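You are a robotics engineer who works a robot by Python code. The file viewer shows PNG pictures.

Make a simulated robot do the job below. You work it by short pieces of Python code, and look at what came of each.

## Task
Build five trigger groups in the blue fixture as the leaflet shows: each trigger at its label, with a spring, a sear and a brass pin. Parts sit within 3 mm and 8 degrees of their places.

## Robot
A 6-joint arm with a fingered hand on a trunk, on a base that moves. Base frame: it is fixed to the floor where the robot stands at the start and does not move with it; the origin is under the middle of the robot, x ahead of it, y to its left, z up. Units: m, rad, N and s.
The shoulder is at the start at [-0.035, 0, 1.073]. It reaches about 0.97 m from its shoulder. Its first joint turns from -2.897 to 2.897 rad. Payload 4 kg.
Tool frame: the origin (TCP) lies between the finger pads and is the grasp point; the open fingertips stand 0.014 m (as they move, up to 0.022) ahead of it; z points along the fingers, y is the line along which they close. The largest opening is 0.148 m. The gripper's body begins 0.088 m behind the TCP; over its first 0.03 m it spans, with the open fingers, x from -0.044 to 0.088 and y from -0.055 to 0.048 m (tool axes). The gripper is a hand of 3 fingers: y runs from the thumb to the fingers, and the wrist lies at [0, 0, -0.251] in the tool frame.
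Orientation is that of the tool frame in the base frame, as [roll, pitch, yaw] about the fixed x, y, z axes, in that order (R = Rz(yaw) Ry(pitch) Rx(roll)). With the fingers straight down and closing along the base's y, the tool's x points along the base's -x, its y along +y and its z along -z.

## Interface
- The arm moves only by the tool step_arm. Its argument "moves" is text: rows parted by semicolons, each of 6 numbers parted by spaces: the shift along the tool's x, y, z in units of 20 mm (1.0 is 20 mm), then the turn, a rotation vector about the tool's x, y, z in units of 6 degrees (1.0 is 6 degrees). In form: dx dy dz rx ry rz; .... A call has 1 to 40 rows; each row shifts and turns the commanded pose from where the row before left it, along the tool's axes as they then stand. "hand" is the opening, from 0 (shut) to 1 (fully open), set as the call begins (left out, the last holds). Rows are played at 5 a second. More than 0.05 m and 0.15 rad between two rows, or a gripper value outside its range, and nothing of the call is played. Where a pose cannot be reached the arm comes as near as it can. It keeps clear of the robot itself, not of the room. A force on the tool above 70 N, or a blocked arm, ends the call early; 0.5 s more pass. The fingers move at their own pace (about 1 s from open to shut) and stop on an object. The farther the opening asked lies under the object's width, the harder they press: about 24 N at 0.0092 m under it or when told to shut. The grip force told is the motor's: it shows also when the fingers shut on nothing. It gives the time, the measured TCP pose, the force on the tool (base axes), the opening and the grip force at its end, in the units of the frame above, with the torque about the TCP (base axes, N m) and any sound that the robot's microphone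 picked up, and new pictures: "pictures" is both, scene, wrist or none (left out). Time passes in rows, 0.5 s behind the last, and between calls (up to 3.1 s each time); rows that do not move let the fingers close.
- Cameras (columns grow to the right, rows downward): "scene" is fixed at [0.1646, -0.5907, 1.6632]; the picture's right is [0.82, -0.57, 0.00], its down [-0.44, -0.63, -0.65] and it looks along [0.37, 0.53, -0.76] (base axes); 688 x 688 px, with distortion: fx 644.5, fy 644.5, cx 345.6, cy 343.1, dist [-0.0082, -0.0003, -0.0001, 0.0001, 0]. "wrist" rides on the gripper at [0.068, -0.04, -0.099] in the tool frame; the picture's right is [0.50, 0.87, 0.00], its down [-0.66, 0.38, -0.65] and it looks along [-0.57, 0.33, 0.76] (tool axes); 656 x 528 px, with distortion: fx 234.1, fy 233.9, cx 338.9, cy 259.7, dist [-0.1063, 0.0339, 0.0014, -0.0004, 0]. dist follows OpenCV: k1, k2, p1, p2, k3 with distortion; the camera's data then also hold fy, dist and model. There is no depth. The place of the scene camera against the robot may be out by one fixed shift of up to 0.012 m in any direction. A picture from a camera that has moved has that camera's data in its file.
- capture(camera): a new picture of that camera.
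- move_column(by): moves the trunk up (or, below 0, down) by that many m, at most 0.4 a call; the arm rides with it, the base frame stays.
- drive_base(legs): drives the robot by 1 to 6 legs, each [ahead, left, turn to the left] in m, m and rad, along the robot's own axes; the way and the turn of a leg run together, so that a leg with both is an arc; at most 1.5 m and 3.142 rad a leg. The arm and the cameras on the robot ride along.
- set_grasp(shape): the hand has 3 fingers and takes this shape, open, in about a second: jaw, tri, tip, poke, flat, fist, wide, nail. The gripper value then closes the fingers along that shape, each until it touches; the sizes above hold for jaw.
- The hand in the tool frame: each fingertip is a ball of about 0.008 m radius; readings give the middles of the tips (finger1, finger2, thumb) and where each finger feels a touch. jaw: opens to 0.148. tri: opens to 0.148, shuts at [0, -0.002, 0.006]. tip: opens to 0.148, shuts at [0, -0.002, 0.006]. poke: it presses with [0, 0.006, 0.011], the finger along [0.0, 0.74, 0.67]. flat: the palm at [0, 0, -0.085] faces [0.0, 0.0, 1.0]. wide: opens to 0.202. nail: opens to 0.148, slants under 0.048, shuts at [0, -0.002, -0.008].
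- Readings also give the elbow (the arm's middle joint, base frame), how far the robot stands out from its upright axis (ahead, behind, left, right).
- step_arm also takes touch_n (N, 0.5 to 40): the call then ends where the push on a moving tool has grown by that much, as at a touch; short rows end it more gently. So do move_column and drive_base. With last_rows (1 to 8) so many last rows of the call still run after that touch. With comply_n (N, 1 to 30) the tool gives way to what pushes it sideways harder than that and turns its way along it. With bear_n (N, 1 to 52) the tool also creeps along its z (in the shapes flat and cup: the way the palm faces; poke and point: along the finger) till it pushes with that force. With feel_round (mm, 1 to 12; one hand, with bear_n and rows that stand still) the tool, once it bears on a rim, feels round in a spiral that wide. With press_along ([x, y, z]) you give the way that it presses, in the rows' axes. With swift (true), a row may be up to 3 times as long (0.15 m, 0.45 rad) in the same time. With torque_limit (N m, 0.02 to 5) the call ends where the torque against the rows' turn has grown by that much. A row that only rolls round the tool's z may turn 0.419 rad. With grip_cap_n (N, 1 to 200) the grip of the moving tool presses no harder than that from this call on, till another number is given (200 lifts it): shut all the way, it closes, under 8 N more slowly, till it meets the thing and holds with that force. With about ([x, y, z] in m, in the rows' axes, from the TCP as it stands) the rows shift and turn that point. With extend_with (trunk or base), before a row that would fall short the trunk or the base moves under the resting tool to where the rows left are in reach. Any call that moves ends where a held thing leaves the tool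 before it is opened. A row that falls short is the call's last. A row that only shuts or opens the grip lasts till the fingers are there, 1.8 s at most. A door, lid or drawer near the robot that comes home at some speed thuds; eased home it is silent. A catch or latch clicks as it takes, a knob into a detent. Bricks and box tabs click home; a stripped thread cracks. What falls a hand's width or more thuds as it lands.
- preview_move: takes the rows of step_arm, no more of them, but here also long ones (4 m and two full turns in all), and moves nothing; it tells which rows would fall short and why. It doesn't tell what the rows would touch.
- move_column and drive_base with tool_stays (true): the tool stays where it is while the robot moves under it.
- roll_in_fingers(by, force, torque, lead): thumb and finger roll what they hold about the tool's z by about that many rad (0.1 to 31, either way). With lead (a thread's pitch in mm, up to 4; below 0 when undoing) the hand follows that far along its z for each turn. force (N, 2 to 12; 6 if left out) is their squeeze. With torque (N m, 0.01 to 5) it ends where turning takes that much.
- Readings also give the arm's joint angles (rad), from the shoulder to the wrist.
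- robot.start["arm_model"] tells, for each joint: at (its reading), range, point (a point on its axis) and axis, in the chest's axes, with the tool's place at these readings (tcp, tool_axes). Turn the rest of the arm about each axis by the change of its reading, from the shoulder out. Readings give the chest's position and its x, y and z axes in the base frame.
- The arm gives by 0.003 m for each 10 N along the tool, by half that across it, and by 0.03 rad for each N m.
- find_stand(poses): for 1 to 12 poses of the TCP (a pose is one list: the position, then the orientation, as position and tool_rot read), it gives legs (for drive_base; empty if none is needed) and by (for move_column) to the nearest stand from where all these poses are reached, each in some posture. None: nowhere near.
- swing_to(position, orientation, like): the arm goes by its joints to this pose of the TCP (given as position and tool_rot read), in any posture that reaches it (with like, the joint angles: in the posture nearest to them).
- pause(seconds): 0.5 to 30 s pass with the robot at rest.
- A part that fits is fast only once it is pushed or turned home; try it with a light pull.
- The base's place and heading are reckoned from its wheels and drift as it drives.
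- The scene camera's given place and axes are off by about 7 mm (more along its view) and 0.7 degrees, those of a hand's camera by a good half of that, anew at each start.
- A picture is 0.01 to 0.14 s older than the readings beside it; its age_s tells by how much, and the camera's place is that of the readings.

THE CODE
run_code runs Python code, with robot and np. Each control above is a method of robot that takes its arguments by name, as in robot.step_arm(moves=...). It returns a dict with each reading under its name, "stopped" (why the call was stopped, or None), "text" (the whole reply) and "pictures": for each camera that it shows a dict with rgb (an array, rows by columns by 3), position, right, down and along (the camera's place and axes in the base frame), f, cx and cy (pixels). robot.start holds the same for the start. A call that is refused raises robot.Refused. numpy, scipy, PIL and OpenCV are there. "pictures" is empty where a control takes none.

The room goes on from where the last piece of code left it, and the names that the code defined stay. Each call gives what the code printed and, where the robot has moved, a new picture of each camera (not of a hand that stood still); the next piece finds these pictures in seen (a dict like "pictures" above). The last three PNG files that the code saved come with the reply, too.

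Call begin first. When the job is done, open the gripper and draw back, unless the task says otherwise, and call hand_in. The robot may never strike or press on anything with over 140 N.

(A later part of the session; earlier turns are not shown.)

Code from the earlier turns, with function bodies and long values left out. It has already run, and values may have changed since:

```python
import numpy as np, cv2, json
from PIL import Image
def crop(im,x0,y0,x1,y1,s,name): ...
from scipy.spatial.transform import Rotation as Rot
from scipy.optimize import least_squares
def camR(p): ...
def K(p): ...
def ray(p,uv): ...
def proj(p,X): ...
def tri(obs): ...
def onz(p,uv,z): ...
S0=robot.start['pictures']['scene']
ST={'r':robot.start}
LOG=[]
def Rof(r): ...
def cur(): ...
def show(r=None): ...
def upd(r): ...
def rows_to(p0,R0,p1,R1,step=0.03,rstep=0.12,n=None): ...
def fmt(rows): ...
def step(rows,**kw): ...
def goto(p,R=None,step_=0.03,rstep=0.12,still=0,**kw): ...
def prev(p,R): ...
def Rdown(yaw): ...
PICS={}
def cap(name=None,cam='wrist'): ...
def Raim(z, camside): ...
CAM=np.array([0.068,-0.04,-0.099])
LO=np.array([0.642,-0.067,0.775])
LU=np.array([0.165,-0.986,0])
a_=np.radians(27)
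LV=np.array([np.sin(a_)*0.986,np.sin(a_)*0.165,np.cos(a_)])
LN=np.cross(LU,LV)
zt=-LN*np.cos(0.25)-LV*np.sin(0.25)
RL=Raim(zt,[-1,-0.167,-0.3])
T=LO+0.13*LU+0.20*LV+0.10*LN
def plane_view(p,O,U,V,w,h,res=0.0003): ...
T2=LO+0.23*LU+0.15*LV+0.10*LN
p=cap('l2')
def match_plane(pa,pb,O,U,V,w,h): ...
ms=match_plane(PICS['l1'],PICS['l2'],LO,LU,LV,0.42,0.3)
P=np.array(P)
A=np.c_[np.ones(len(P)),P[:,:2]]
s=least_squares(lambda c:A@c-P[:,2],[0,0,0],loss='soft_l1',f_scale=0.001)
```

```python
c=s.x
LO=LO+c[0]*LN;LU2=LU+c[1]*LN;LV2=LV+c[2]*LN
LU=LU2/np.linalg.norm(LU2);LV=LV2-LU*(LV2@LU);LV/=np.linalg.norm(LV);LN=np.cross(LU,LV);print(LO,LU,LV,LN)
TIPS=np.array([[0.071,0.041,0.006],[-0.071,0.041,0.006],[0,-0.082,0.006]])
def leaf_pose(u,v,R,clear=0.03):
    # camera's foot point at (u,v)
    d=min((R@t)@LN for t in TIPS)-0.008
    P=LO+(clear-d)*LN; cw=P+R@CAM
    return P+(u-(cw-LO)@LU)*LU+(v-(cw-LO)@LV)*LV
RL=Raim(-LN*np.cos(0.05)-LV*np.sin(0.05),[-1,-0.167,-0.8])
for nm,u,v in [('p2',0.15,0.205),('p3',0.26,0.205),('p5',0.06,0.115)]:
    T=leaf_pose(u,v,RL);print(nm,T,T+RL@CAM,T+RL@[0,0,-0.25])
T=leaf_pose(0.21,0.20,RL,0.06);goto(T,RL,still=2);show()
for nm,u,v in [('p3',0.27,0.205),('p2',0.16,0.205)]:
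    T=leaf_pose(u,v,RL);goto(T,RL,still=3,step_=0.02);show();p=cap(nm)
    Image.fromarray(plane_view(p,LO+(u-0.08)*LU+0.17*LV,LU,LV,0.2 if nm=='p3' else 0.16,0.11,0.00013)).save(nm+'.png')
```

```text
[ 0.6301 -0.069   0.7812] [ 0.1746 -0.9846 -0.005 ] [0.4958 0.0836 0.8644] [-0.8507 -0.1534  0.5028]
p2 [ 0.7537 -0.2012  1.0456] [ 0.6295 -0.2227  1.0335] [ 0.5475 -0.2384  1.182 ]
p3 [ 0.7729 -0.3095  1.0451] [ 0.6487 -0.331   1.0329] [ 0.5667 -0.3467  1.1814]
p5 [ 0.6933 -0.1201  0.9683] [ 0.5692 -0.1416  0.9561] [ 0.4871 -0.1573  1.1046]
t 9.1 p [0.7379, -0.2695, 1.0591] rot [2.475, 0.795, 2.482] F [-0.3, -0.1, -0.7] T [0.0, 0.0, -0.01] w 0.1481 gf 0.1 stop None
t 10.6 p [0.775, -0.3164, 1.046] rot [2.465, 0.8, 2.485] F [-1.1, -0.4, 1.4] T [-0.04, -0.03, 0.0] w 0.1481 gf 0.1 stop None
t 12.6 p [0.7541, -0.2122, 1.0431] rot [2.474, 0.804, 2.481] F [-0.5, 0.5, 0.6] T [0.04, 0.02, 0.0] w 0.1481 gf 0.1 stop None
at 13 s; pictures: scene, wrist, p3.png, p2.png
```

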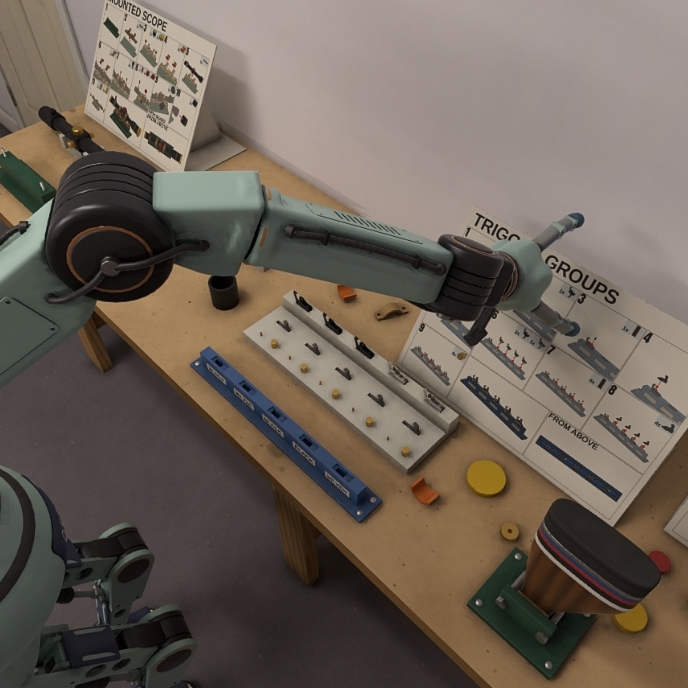

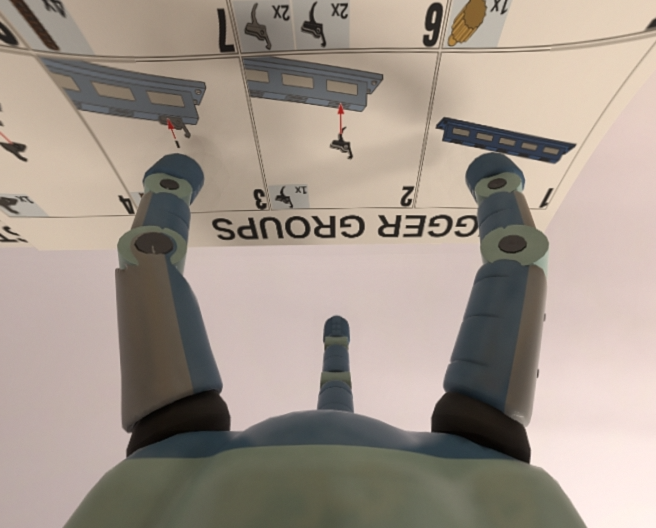

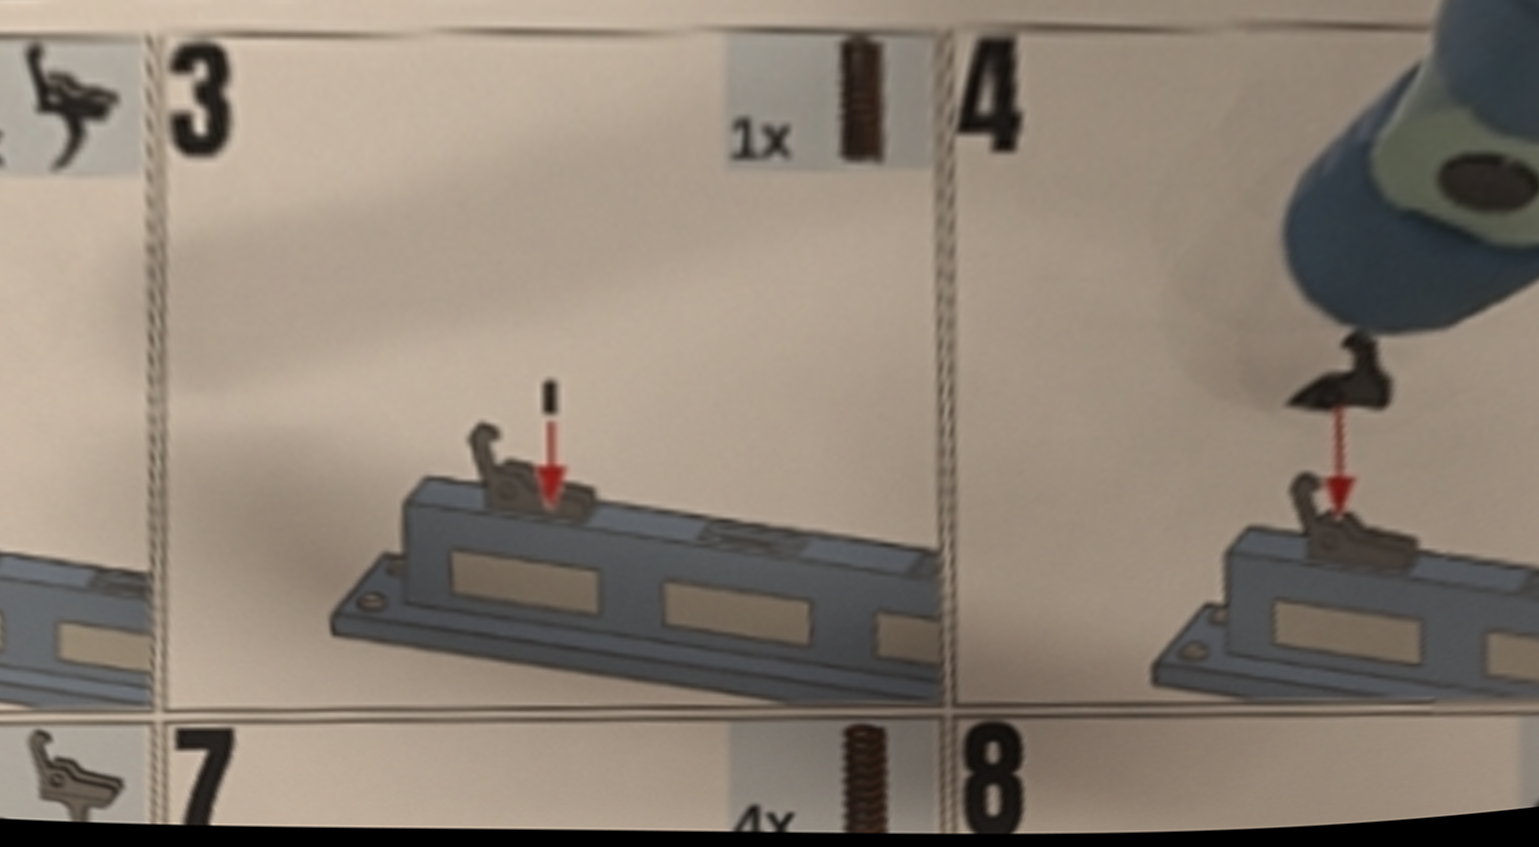

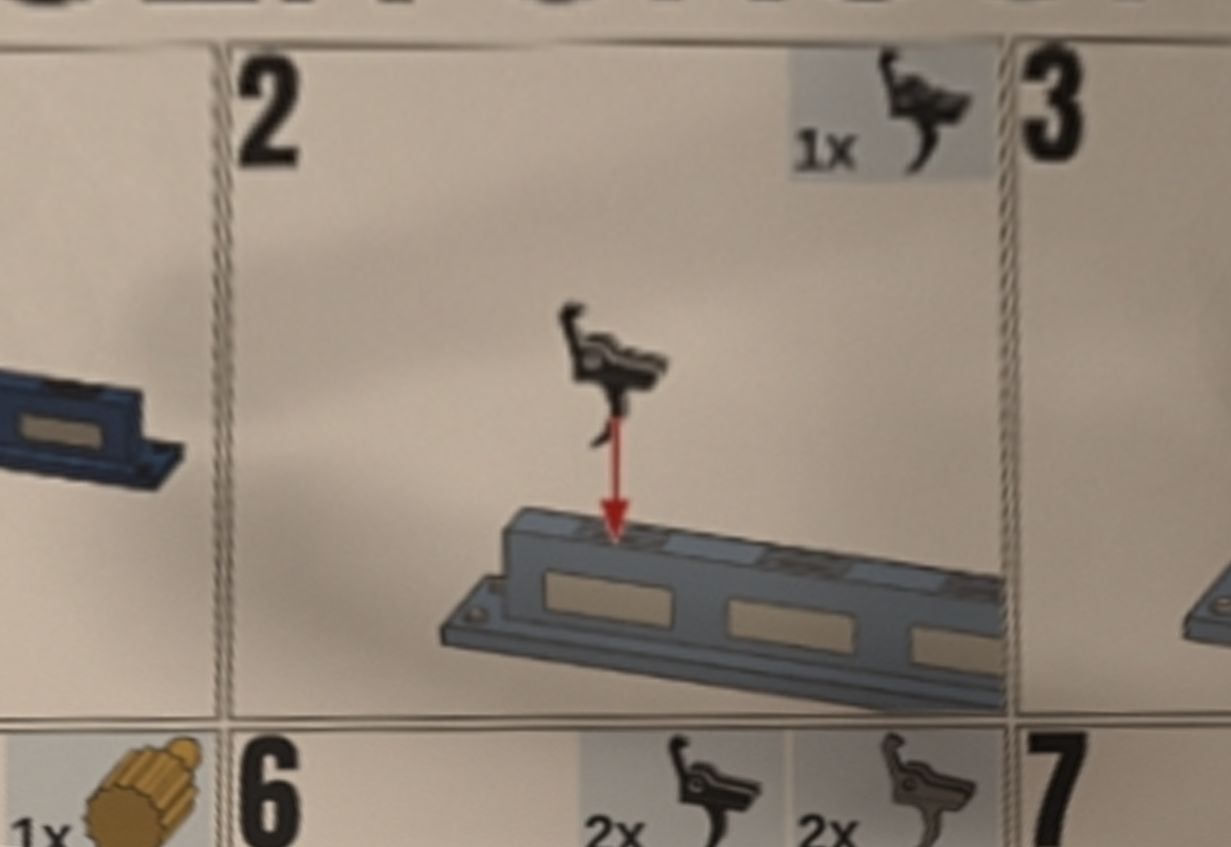

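```python
for nm,u,v,u0,v0,w,h in [('p5',0.08,0.13,0.0,0.09,0.22,0.1),('p10',0.18,0.05,0.10,0.01,0.17,0.085),('p11',0.31,0.05,0.255,0.01,0.165,0.07)]:
    T=leaf_pose(u,v,RL);goto(T,RL,still=3,step_=0.02);show();p=cap(nm);print(p['position'])
    Image.fromarray(plane_view(p,LO+u0*LU+v0*LV,LU,LV,w,h,0.00012)).save(nm+'.png')
```

```text
t 14.3 p [0.7089, -0.1439, 0.9881] rot [2.471, 0.789, 2.494] F [0.5, -0.7, -1.1] T [0.01, -0.01, -0.03] w 0.1481 gf 0.2 stop None
[ 0.5854 -0.1664  0.9757]
t 15.0 p [0.7056, -0.1659, 0.9721] rot [2.487, 0.779, 2.502] F [-0.1, 0.2, 0.1] T [-0.01, 0.04, -0.02] w 0.1481 gf 0.1 stop None
[ 0.5821 -0.1893  0.962 ]
t 17.9 p [0.7042, -0.3715, 0.9127] rot [2.473, 0.799, 2.48] F [1.2, 0.0, -0.3] T [-0.01, 0.02, -0.01] w 0.1481 gf 0.1 stop None
[ 0.5791 -0.3935  0.8995]
at 18 s; pictures: scene, wrist, p5.png, p10.png, p11.png
```

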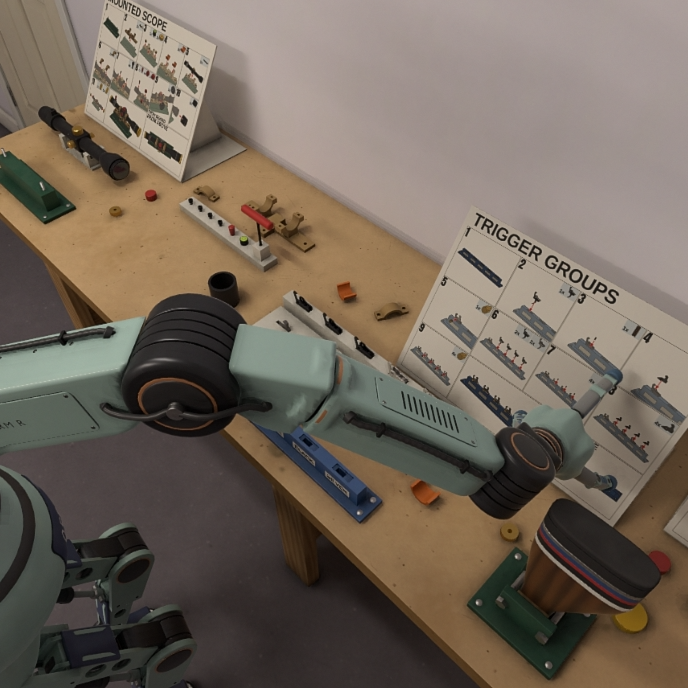

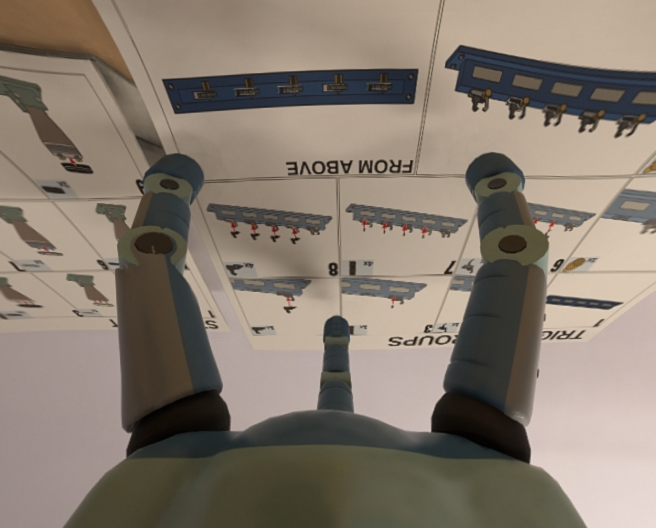

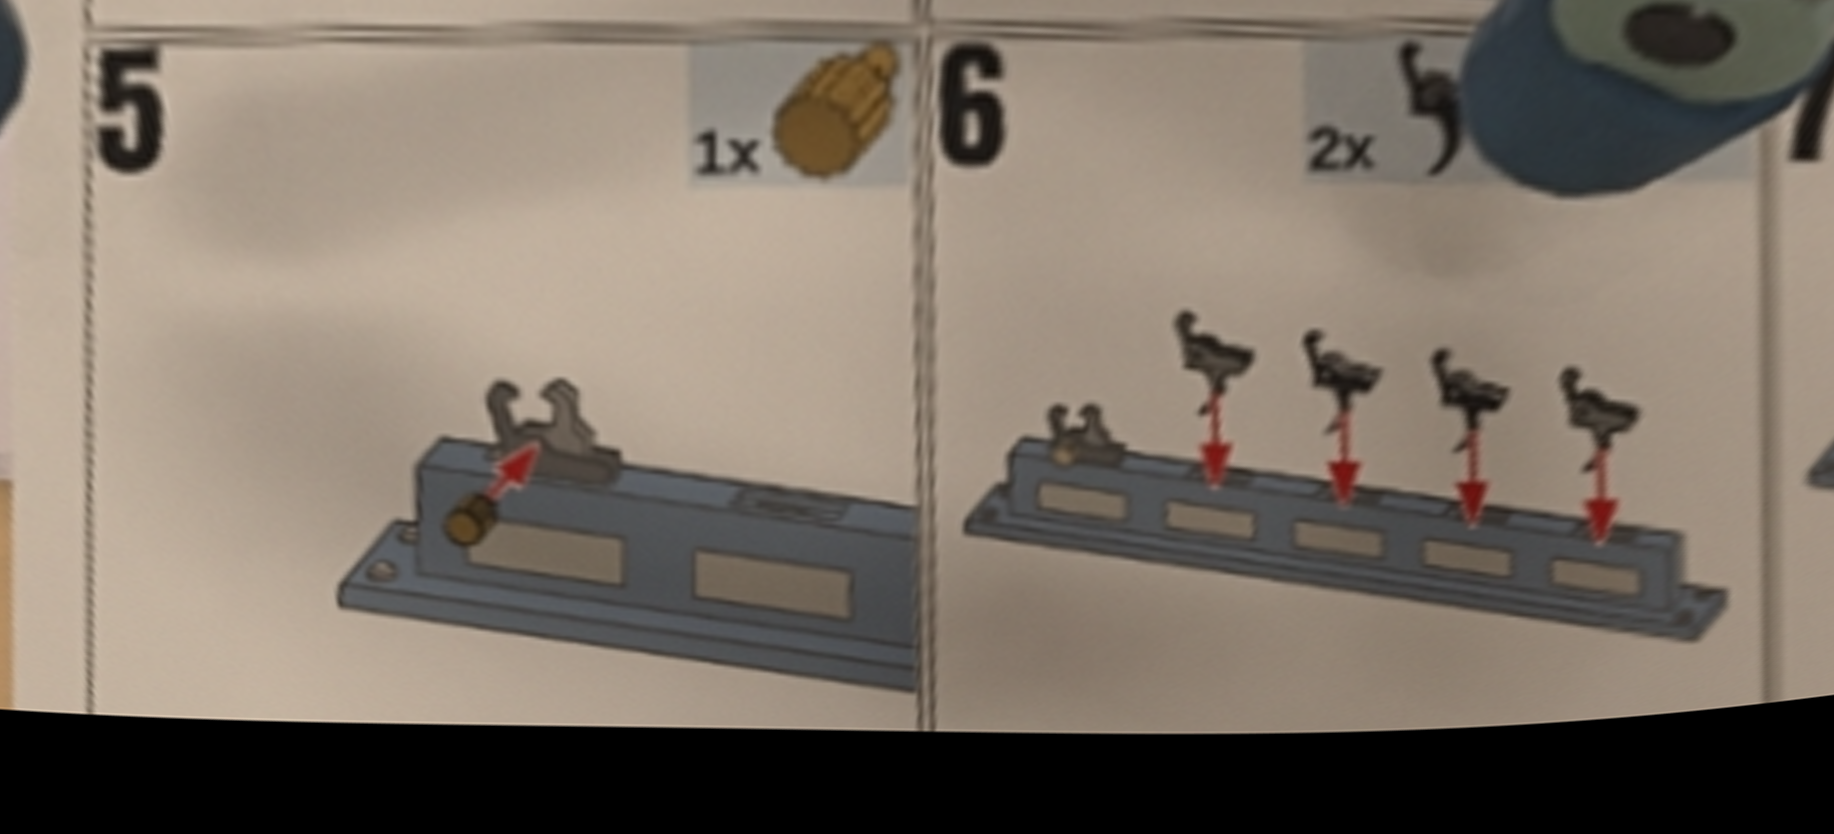

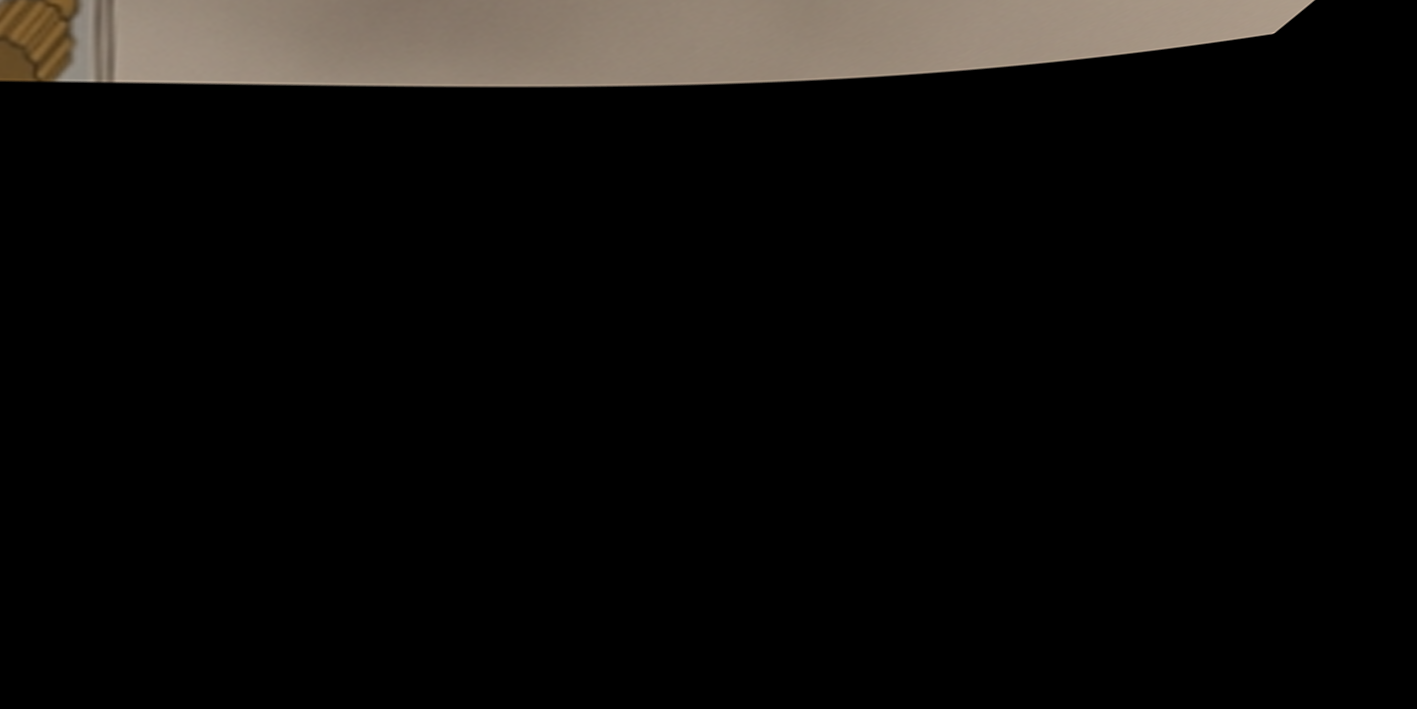

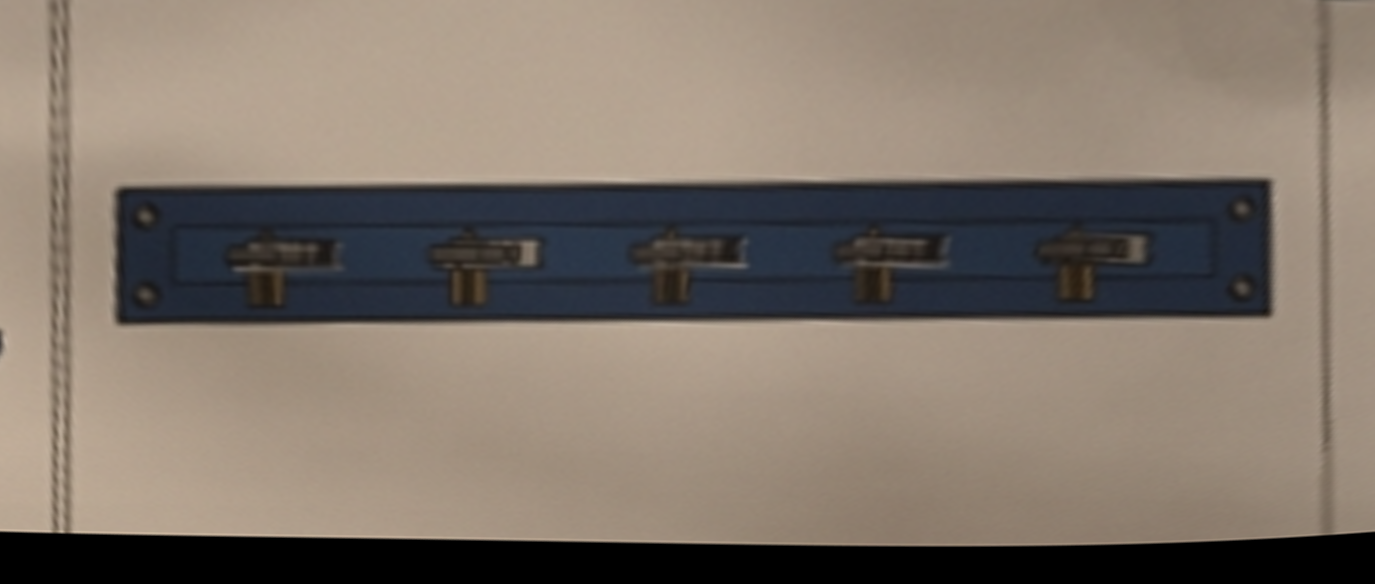

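```python
for l in LOG[-4:]: print(l['text']);print('---')
print([k for k in LOG[-2]])
```

```text
clock: 12.6
position: [0.7541, -0.2122, 1.0431]
tool_rot: [2.474, 0.804, 2.481]
force: [-0.5, 0.5, 0.6]
mean force: [-0.4, -0.12, 0.0]
torque: [0.04, 0.02, 0.0]
width: 0.1481
gripper_force: 0.1
shape: jaw
fingertips: [[0.0708, 0.0407, 0.0057], [-0.071, 0.0407, 0.0061], [0.0, -0.0826, 0.0054]]
joint angles: [0.421, 0.684, 0.0, 1.175, 1.255, 0.553, -2.522]
elbow: [0.2505, -0.1081, 1.295]
joints allow a turn about the tool's z of: [5.411, -0.524]
trunk travel left (down, up): [-0.225, 0.092]
robot x, y, heading: [-0.0005, -0.0007, -0.001]
stands out: [0.815, 0.302, 0.355, 0.3]
chest position: [-0.0642, 0.0002, 1.0769]
chest axes: [[0.9857, 0.0, -0.1686], [0.0, 1.0, -0.0001], [0.1686, 0.0001, 0.9857]]
---
clock: 14.3
position: [0.7089, -0.1439, 0.9881]
tool_rot: [2.471, 0.789, 2.494]
force: [0.5, -0.7, -1.1]
torque: [0.01, -0.01, -0.03]
width: 0.1481
gripper_force: 0.2
shape: jaw
fingertips: [[0.0708, 0.0407, 0.0057], [-0.071, 0.0407, 0.0061], [0.0, -0.0826, 0.0054]]
joint angles: [0.339, 0.585, 0.0, 1.531, 1.717, 0.471, -3.012]
elbow: [0.236, -0.0796, 1.3244]
out of reach, approached as far as the arm can: row 6 (row 6: joint 6 at its end (1 is at the shoulder); short by 0.01 m and 0.017 rad)
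joints allow a turn about the tool's z of: [5.934, 0.0]
trunk travel left (down, up): [-0.225, 0.092]
robot x, y, heading: [-0.0005, -0.0007, -0.001]
stands out: [0.771, 0.302, 0.354, 0.26]
chest position: [-0.0642, -0.0, 1.0769]
chest axes: [[0.9857, 0.0, -0.1686], [0.0, 1.0, 0.0001], [0.1686, -0.0001, 0.9857]]
---
clock: 15.0
position: [0.7056, -0.1659, 0.9721]
tool_rot: [2.487, 0.779, 2.502]
force: [-0.1, 0.2, 0.1]
torque: [-0.01, 0.04, -0.02]
width: 0.1481
gripper_force: 0.1
shape: jaw
fingertips: [[0.0708, 0.0407, 0.0057], [-0.071, 0.0407, 0.0061], [0.0, -0.0826, 0.0054]]
joint angles: [0.375, 0.621, 0.0, 1.51, 1.691, 0.497, -3.012]
elbow: [0.2408, -0.0902, 1.3119]
out of reach, approached as far as the arm can: row 2 (row 2: joint 6 at its end (1 is at the shoulder); short by 0.01 m and 0.017 rad)
joints allow a turn about the tool's z of: [5.934, 0.0]
trunk travel left (down, up): [-0.225, 0.092]
robot x, y, heading: [-0.0005, -0.0007, -0.001]
stands out: [0.768, 0.302, 0.355, 0.26]
chest position: [-0.0643, 0.0003, 1.0769]
chest axes: [[0.9857, 0.0, -0.1685], [0.0, 1.0, -0.0002], [0.1685, 0.0002, 0.9857]]
---
clock: 17.9
position: [0.7042, -0.3715, 0.9127]
tool_rot: [2.473, 0.799, 2.48]
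force: [1.2, 0.0, -0.3]
mean force: [0.22, -0.11, 0.21]
torque: [-0.01, 0.02, -0.01]
width: 0.1481
gripper_force: 0.1
shape: jaw
fingertips: [[0.0708, 0.0407, 0.0057], [-0.071, 0.0407, 0.0061], [0.0, -0.0826, 0.0054]]
joint angles: [0.66, 1.0, 0.0, 0.981, 1.4, 0.747, -2.803]
elbow: [0.253, -0.2081, 1.1954]
joints allow a turn about the tool's z of: [5.76, -0.175]
trunk travel left (down, up): [-0.225, 0.092]
robot x, y, heading: [-0.0005, -0.0007, -0.001]
stands out: [0.764, 0.302, 0.354, 0.46]
chest position: [-0.0642, 0.0001, 1.0769]
chest axes: [[0.9857, 0.0, -0.1686], [0.0, 1.0, 0.0], [0.1686, 0.0, 0.9857]]
---
['stopped', 'text', 'clock', 'position', 'tool_rot', 'force', 'torque', 'width', 'gripper_force', 'shape', 'fingertips', 'joint angles', 'elbow', 'out of reach, approached as far as the arm can', "joints allow a turn about the tool's z of", 'trunk travel left (down, up)', 'robot x, y, heading', 'stands out', 'chest position', 'chest axes']
at 18 s; pictures: none, as the robot has not moved
```

```python
STD={'stopped','text','clock','position','tool_rot','force','torque','width','gripper_force','shape','fingertips','joint angles','elbow',"joints allow a turn about the tool's z of",'trunk travel left (down, up)','robot x, y, heading','stands out','chest position','chest axes','pictures','mean force'}
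def extra(r): return {k:v for k,v in r.items() if k not in STD}
def show(r=None,tips=False):
    r=r or ST['r']
    print('t',r.get('clock'),'p',r['position'],'rot',r['tool_rot'],'F',r.get('mean force',r['force']),'T',r.get('torque'),'w',r['width'],'gf',r['gripper_force'],'stop',r['stopped'],extra(r) or '')
    if tips: print('   tips',r['fingertips'],'q',r['joint angles'])
T=leaf_pose(0.20,0.055,RL);RL2=RL@Rot.from_euler('z',0.1).as_matrix()
goto(T,RL2,still=3,step_=0.02);show();p=cap('p10')
Image.fromarray(plane_view(p,LO+0.10*LU+0.015*LV,LU,LV,0.17,0.07,0.00011)).save('a.png')
goto([0.58,-0.22,1.0],RL2);show()
goto([0.50,-0.12,0.95],Rdown(np.radians(-20.5)),still=2);show(tips=True)
```

```text
t 20.0 p [0.689, -0.2645, 0.9156] rot [2.392, 0.723, 2.384] F [-0.07, -0.12, 0.28] T [-0.05, 0.02, 0.03] w 0.1481 gf 0.0 stop None 
t 20.6 p [0.6829, -0.2612, 0.921] rot [2.392, 0.723, 2.384] F [0.5, -0.8, -0.5] T [-0.02, -0.03, -0.01] w 0.1481 gf 0.0 stop None {'out of reach, approached as far as the arm can': 'row 1 (row 1: joint 6 at its end (1 is at the shoulder); short by 0.021 m and 0.017 rad)'}
t 22.9 p [0.4983, -0.1204, 0.9523] rot [3.141, 0.0, 2.783] F [-1.26, -0.02, -0.05] T [0.05, -0.01, 0.02] w 0.1481 gf 0.1 stop None 
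   tips [[0.0708, 0.0407, 0.0057], [-0.071, 0.0407, 0.0061], [0.0, -0.0826, 0.0054]] q [0.234, 0.422, 0.0, 1.574, 0.045, 0.979, -1.466]
at 23 s; pictures: scene, wrist, a.png
```

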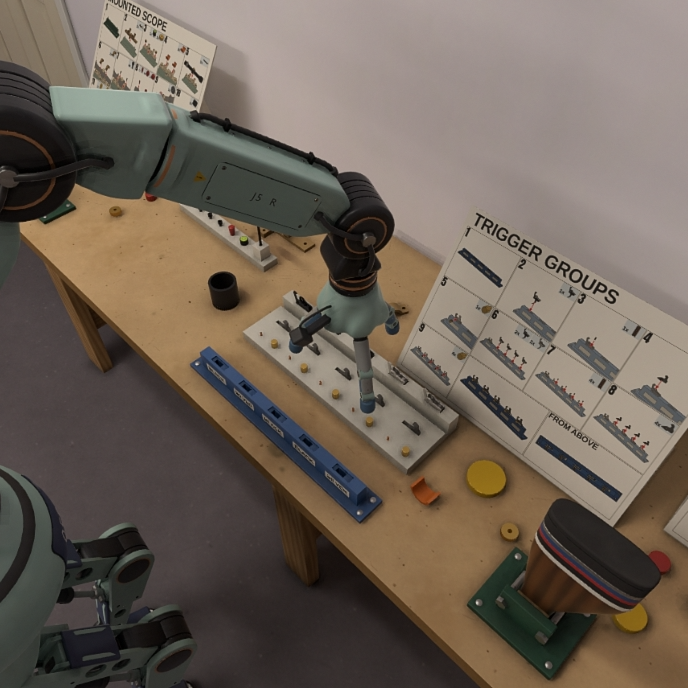

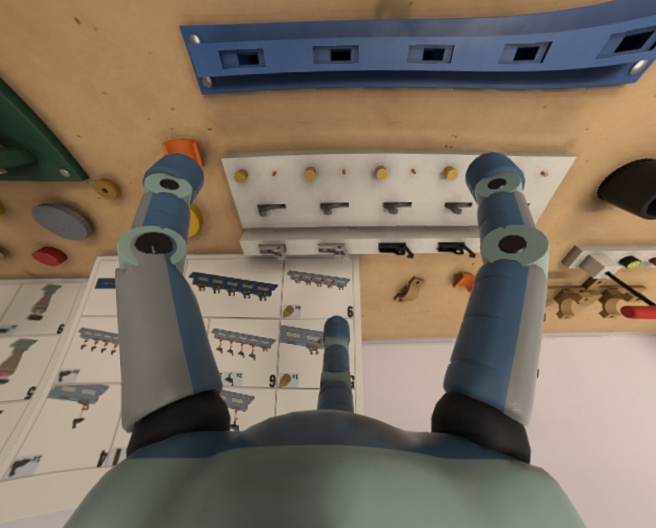

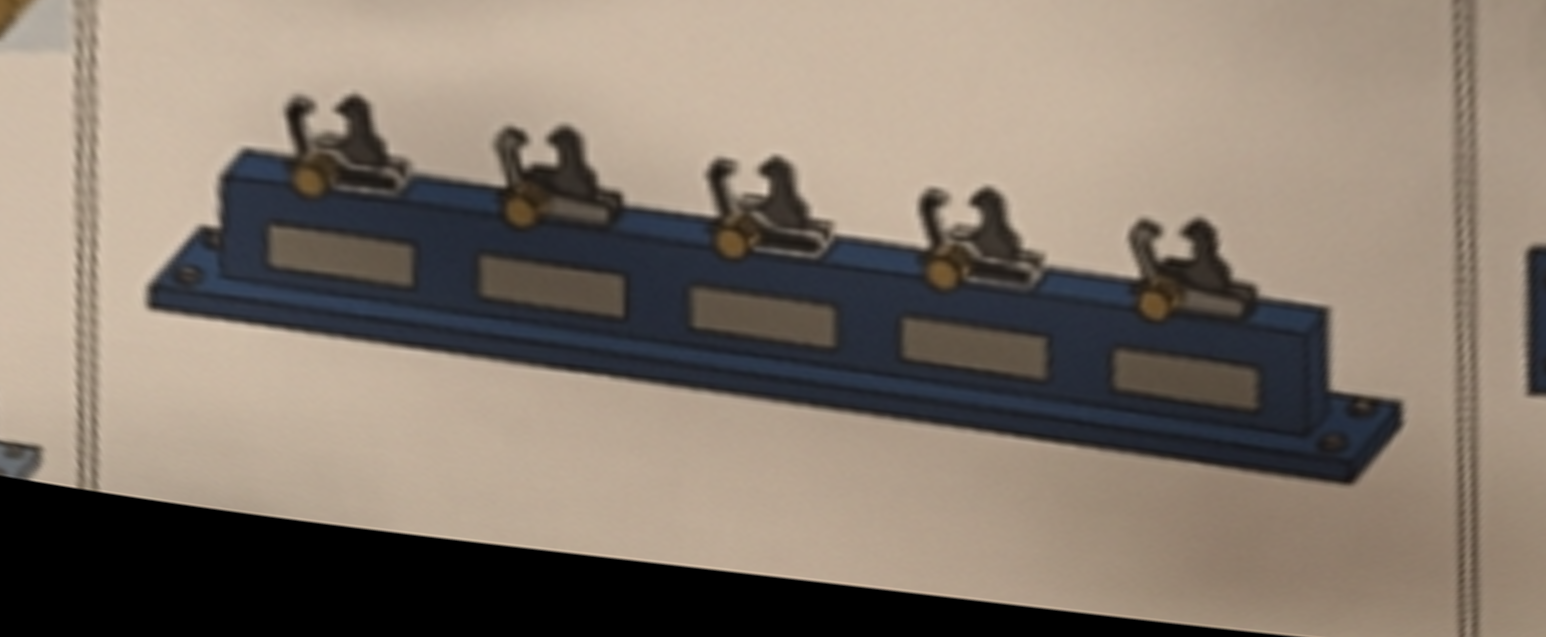

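```python
class Short(Exception): pass
def mv(p,R=None,**kw):
    kw.setdefault('still',2)
    r=goto(p,R,**kw)
    if r['stopped'] or any('reach' in k for k in extra(r)):
        show(r); raise Short()
    return r
cap('c0')
views=[([0.47,-0.16,0.89],-20),([0.45,-0.03,0.89],-20),([0.44,0.07,0.89],-20),([0.45,0.02,0.90],-50),([0.47,-0.08,0.90],-80),([0.47,-0.18,0.90],-110),([0.45,-0.10,0.92],-150),([0.43,-0.05,0.90],-200),([0.46,-0.02,0.92],-240)]
for i,(P_,yaw) in enumerate(views):
    mv(P_,Rdown(np.radians(yaw)),still=4);show(tips=False);print(np.array(ST['r']['position'])-P_,ST['r']['joint angles']);cap('c%d'%(i+1))
def sheet(names,name,cols=3,s=1):
    ims=[PICS[n]['rgb'] if isinstance(n,str) else n for n in names]
    while len(ims)%cols: ims.append(np.zeros_like(ims[0]))
    a=np.vstack([np.hstack(ims[i:i+cols]) for i in range(0,len(ims),cols)])
    if s!=1:a=cv2.resize(a,None,fx=s,fy=s,interpolation=cv2.INTER_CUBIC)
    Image.fromarray(a).save(name)
sheet(['c%d'%i for i in range(1,10)],'a.png')
```

```text
t 24.3 p [0.4699, -0.1596, 0.8894] rot [-3.142, -0.002, 2.79] F [-0.03, 0.11, -0.25] T [0.01, 0.02, 0.0] w 0.1481 gf 0.1 stop None 
[-0.0001  0.0004 -0.0006] [0.316, 0.478, 0.0, 1.691, 0.072, 0.813, -1.581]
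t 26.2 p [0.4514, -0.0287, 0.8878] rot [-3.142, -0.002, 2.79] F [-0.09, 0.11, -0.06] T [0.01, 0.02, 0.02] w 0.1481 gf 0.1 stop None 
[ 0.0014  0.0013 -0.0022] [0.061, 0.384, 0.0, 1.861, 0.016, 0.73, -1.292]
t 27.9 p [0.4384, 0.0695, 0.892] rot [-3.139, 0.0, 2.796] F [-0.12, 0.35, 0.09] T [-0.01, 0.02, -0.01] w 0.1481 gf 0.0 stop None 
[-0.0016 -0.0005  0.002 ] [-0.154, 0.363, 0.0, 1.892, -0.045, 0.721, -1.038]
t 29.8 p [0.452, 0.0186, 0.8995] rot [-3.14, 0.004, 2.274] F [0.0, -0.27, 0.02] T [0.05, 0.01, 0.05] w 0.1481 gf 0.0 stop None 
[ 0.002  -0.0014 -0.0005] [-0.044, 0.361, 0.0, 1.859, -0.016, 0.752, -0.646]
t 31.7 p [0.4684, -0.0795, 0.8995] rot [-3.139, -0.005, 1.744] F [-0.15, -0.26, 0.0] T [0.0, -0.03, -0.02] w 0.1481 gf 0.1 stop None 
[-0.0016  0.0005 -0.0005] [0.164, 0.412, 0.0, 1.766, 0.044, 0.798, -0.367]
t 33.6 p [0.4697, -0.1798, 0.902] rot [3.135, 0.001, 1.219] F [0.07, -0.14, 0.19] T [0.02, 0.03, 0.01] w 0.1481 gf 0.0 stop None 
[-0.0003  0.0002  0.002 ] [0.356, 0.469, 0.0, 1.672, 0.079, 0.836, -0.054]
t 35.7 p [0.4507, -0.0998, 0.9187] rot [3.14, -0.001, 0.526] F [0.06, 0.06, -0.17] T [-0.04, 0.02, 0.03] w 0.1481 gf 0.1 stop None 
[ 0.0007  0.0002 -0.0013] [0.213, 0.354, 0.0, 1.812, 0.047, 0.812, 0.803]
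t 38.2 p [0.4279, -0.0501, 0.898] rot [-3.139, 0.006, -0.349] F [-0.16, 0.14, 0.03] T [0.02, 0.02, 0.01] w 0.1481 gf 0.0 stop None 
[-0.0021 -0.0001 -0.002 ] [0.113, 0.326, 0.0, 1.927, 0.033, 0.726, 1.782]
t 40.3 p [0.4608, -0.0199, 0.9223] rot [3.14, 0.0, -1.049] F [0.08, -0.25, 0.09] T [0.0, 0.05, 0.01] w 0.1481 gf 0.0 stop None 
[0.0008 0.0001 0.0023] [0.038, 0.346, 0.0, 1.803, 0.007, 0.827, 2.576]
at 40 s; pictures: scene, wrist, a.png
```

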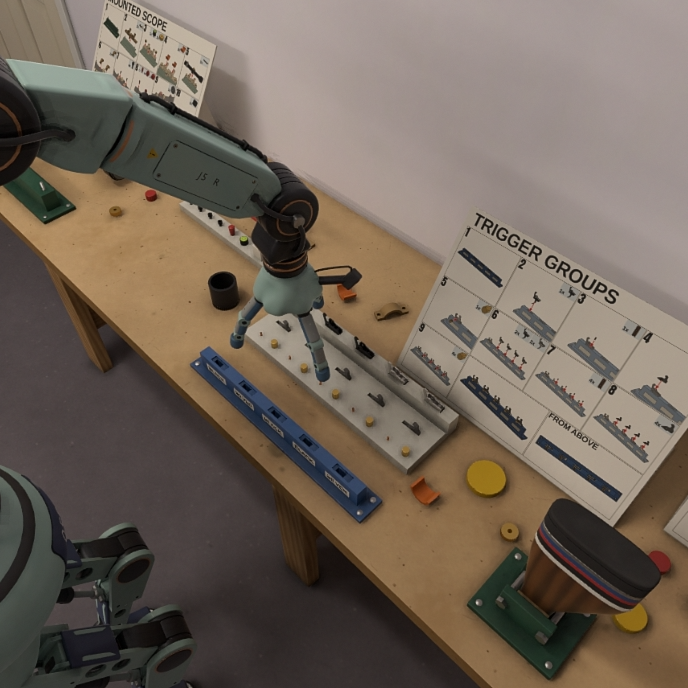

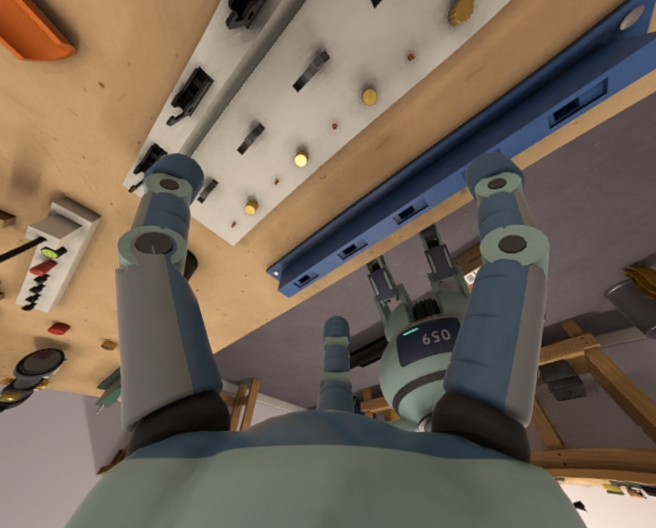

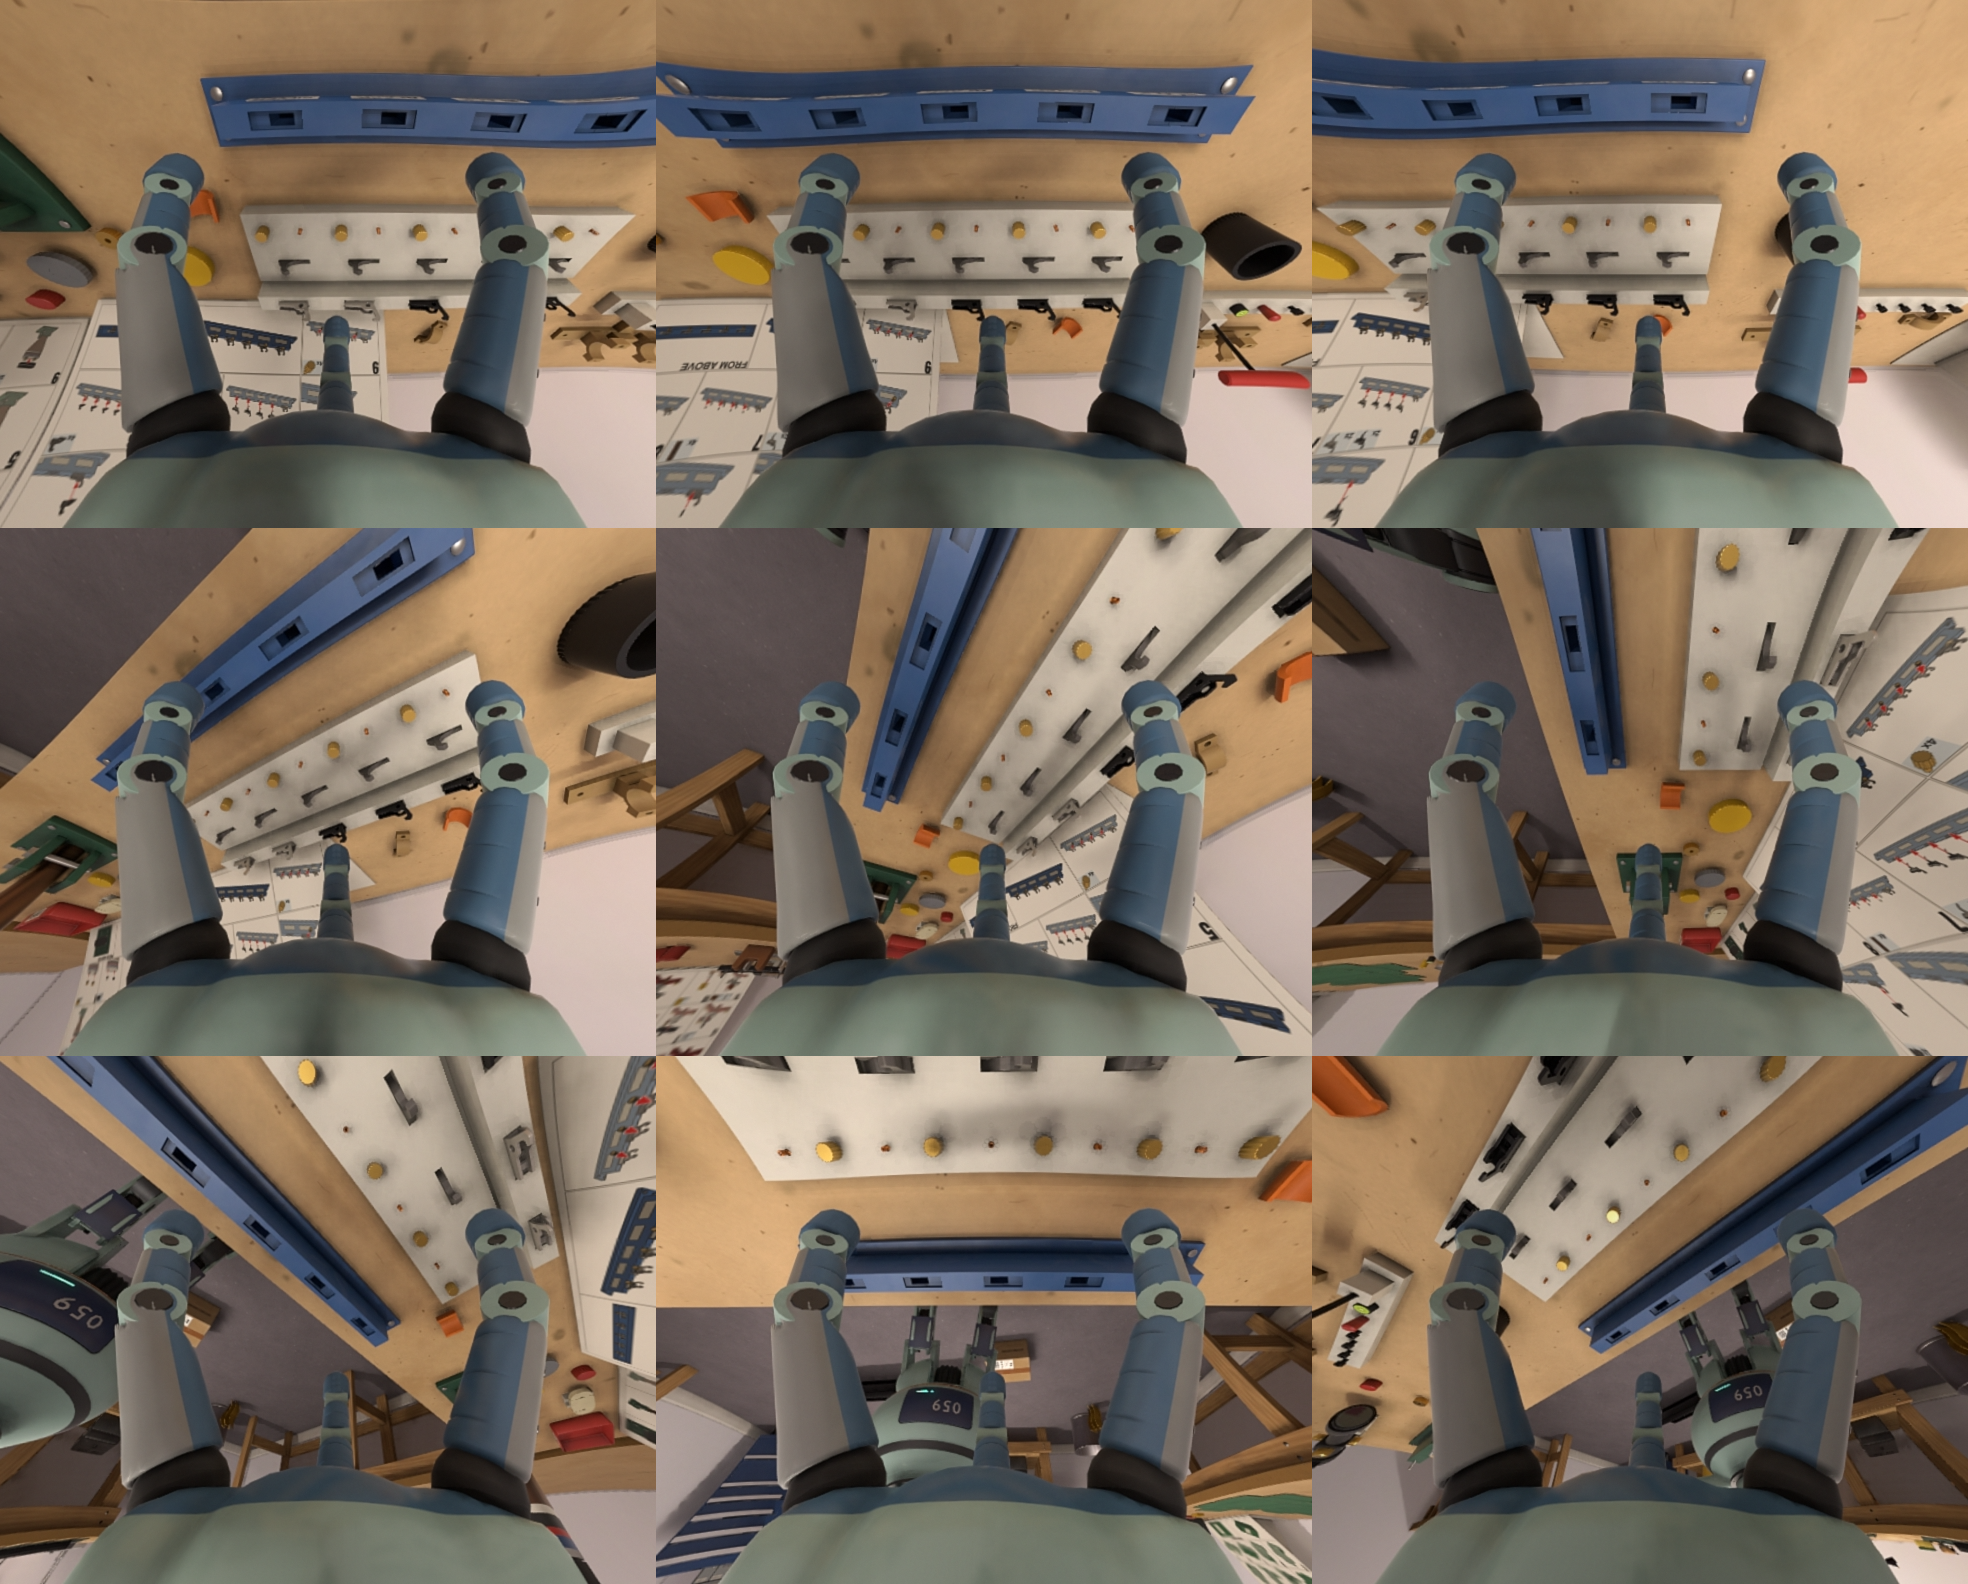

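```python
def zoom(p,x0,y0,x1,y1,s,grid=10,gam=1.0):
    im=p['rgb'] if isinstance(p,dict) else p
    M=np.array([[s,0,-x0*s],[0,s,-y0*s]],float)
    a=cv2.warpAffine(im,M,(int((x1-x0)*s),int((y1-y0)*s)),flags=cv2.INTER_CUBIC)
    if gam!=1: a=(255*(a/255.)**gam).astype(np.uint8)
    a=np.ascontiguousarray(a)
    if grid:
        for x in range(int(np.ceil(x0/grid))*grid,int(x1),grid):
            cv2.line(a,(int((x-x0)*s),0),(int((x-x0)*s),6),(255,255,0),1)
            if x%(2*grid)==0: cv2.putText(a,str(x),(int((x-x0)*s)-12,18),0,0.4,(255,255,0),1)
        for y in range(int(np.ceil(y0/grid))*grid,int(y1),grid):
            cv2.line(a,(0,int((y-y0)*s)),(6,int((y-y0)*s)),(255,255,0),1)
            if y%(2*grid)==0: cv2.putText(a,str(y),(8,int((y-y0)*s)+4),0,0.4,(255,255,0),1)
    return a
def save(a,name): Image.fromarray(a).save(name)
save(zoom(PICS['c1'],190,60,470,330,5,gam=0.8),'a.png')
save(zoom(PICS['c3'],200,40,480,330,5,gam=0.8),'b.png')
save(zoom(PICS['c0'],170,10,450,270,5,gam=0.8),'c.png')
```

```text
at 40 s; pictures: a.png, b.png, c.png
```

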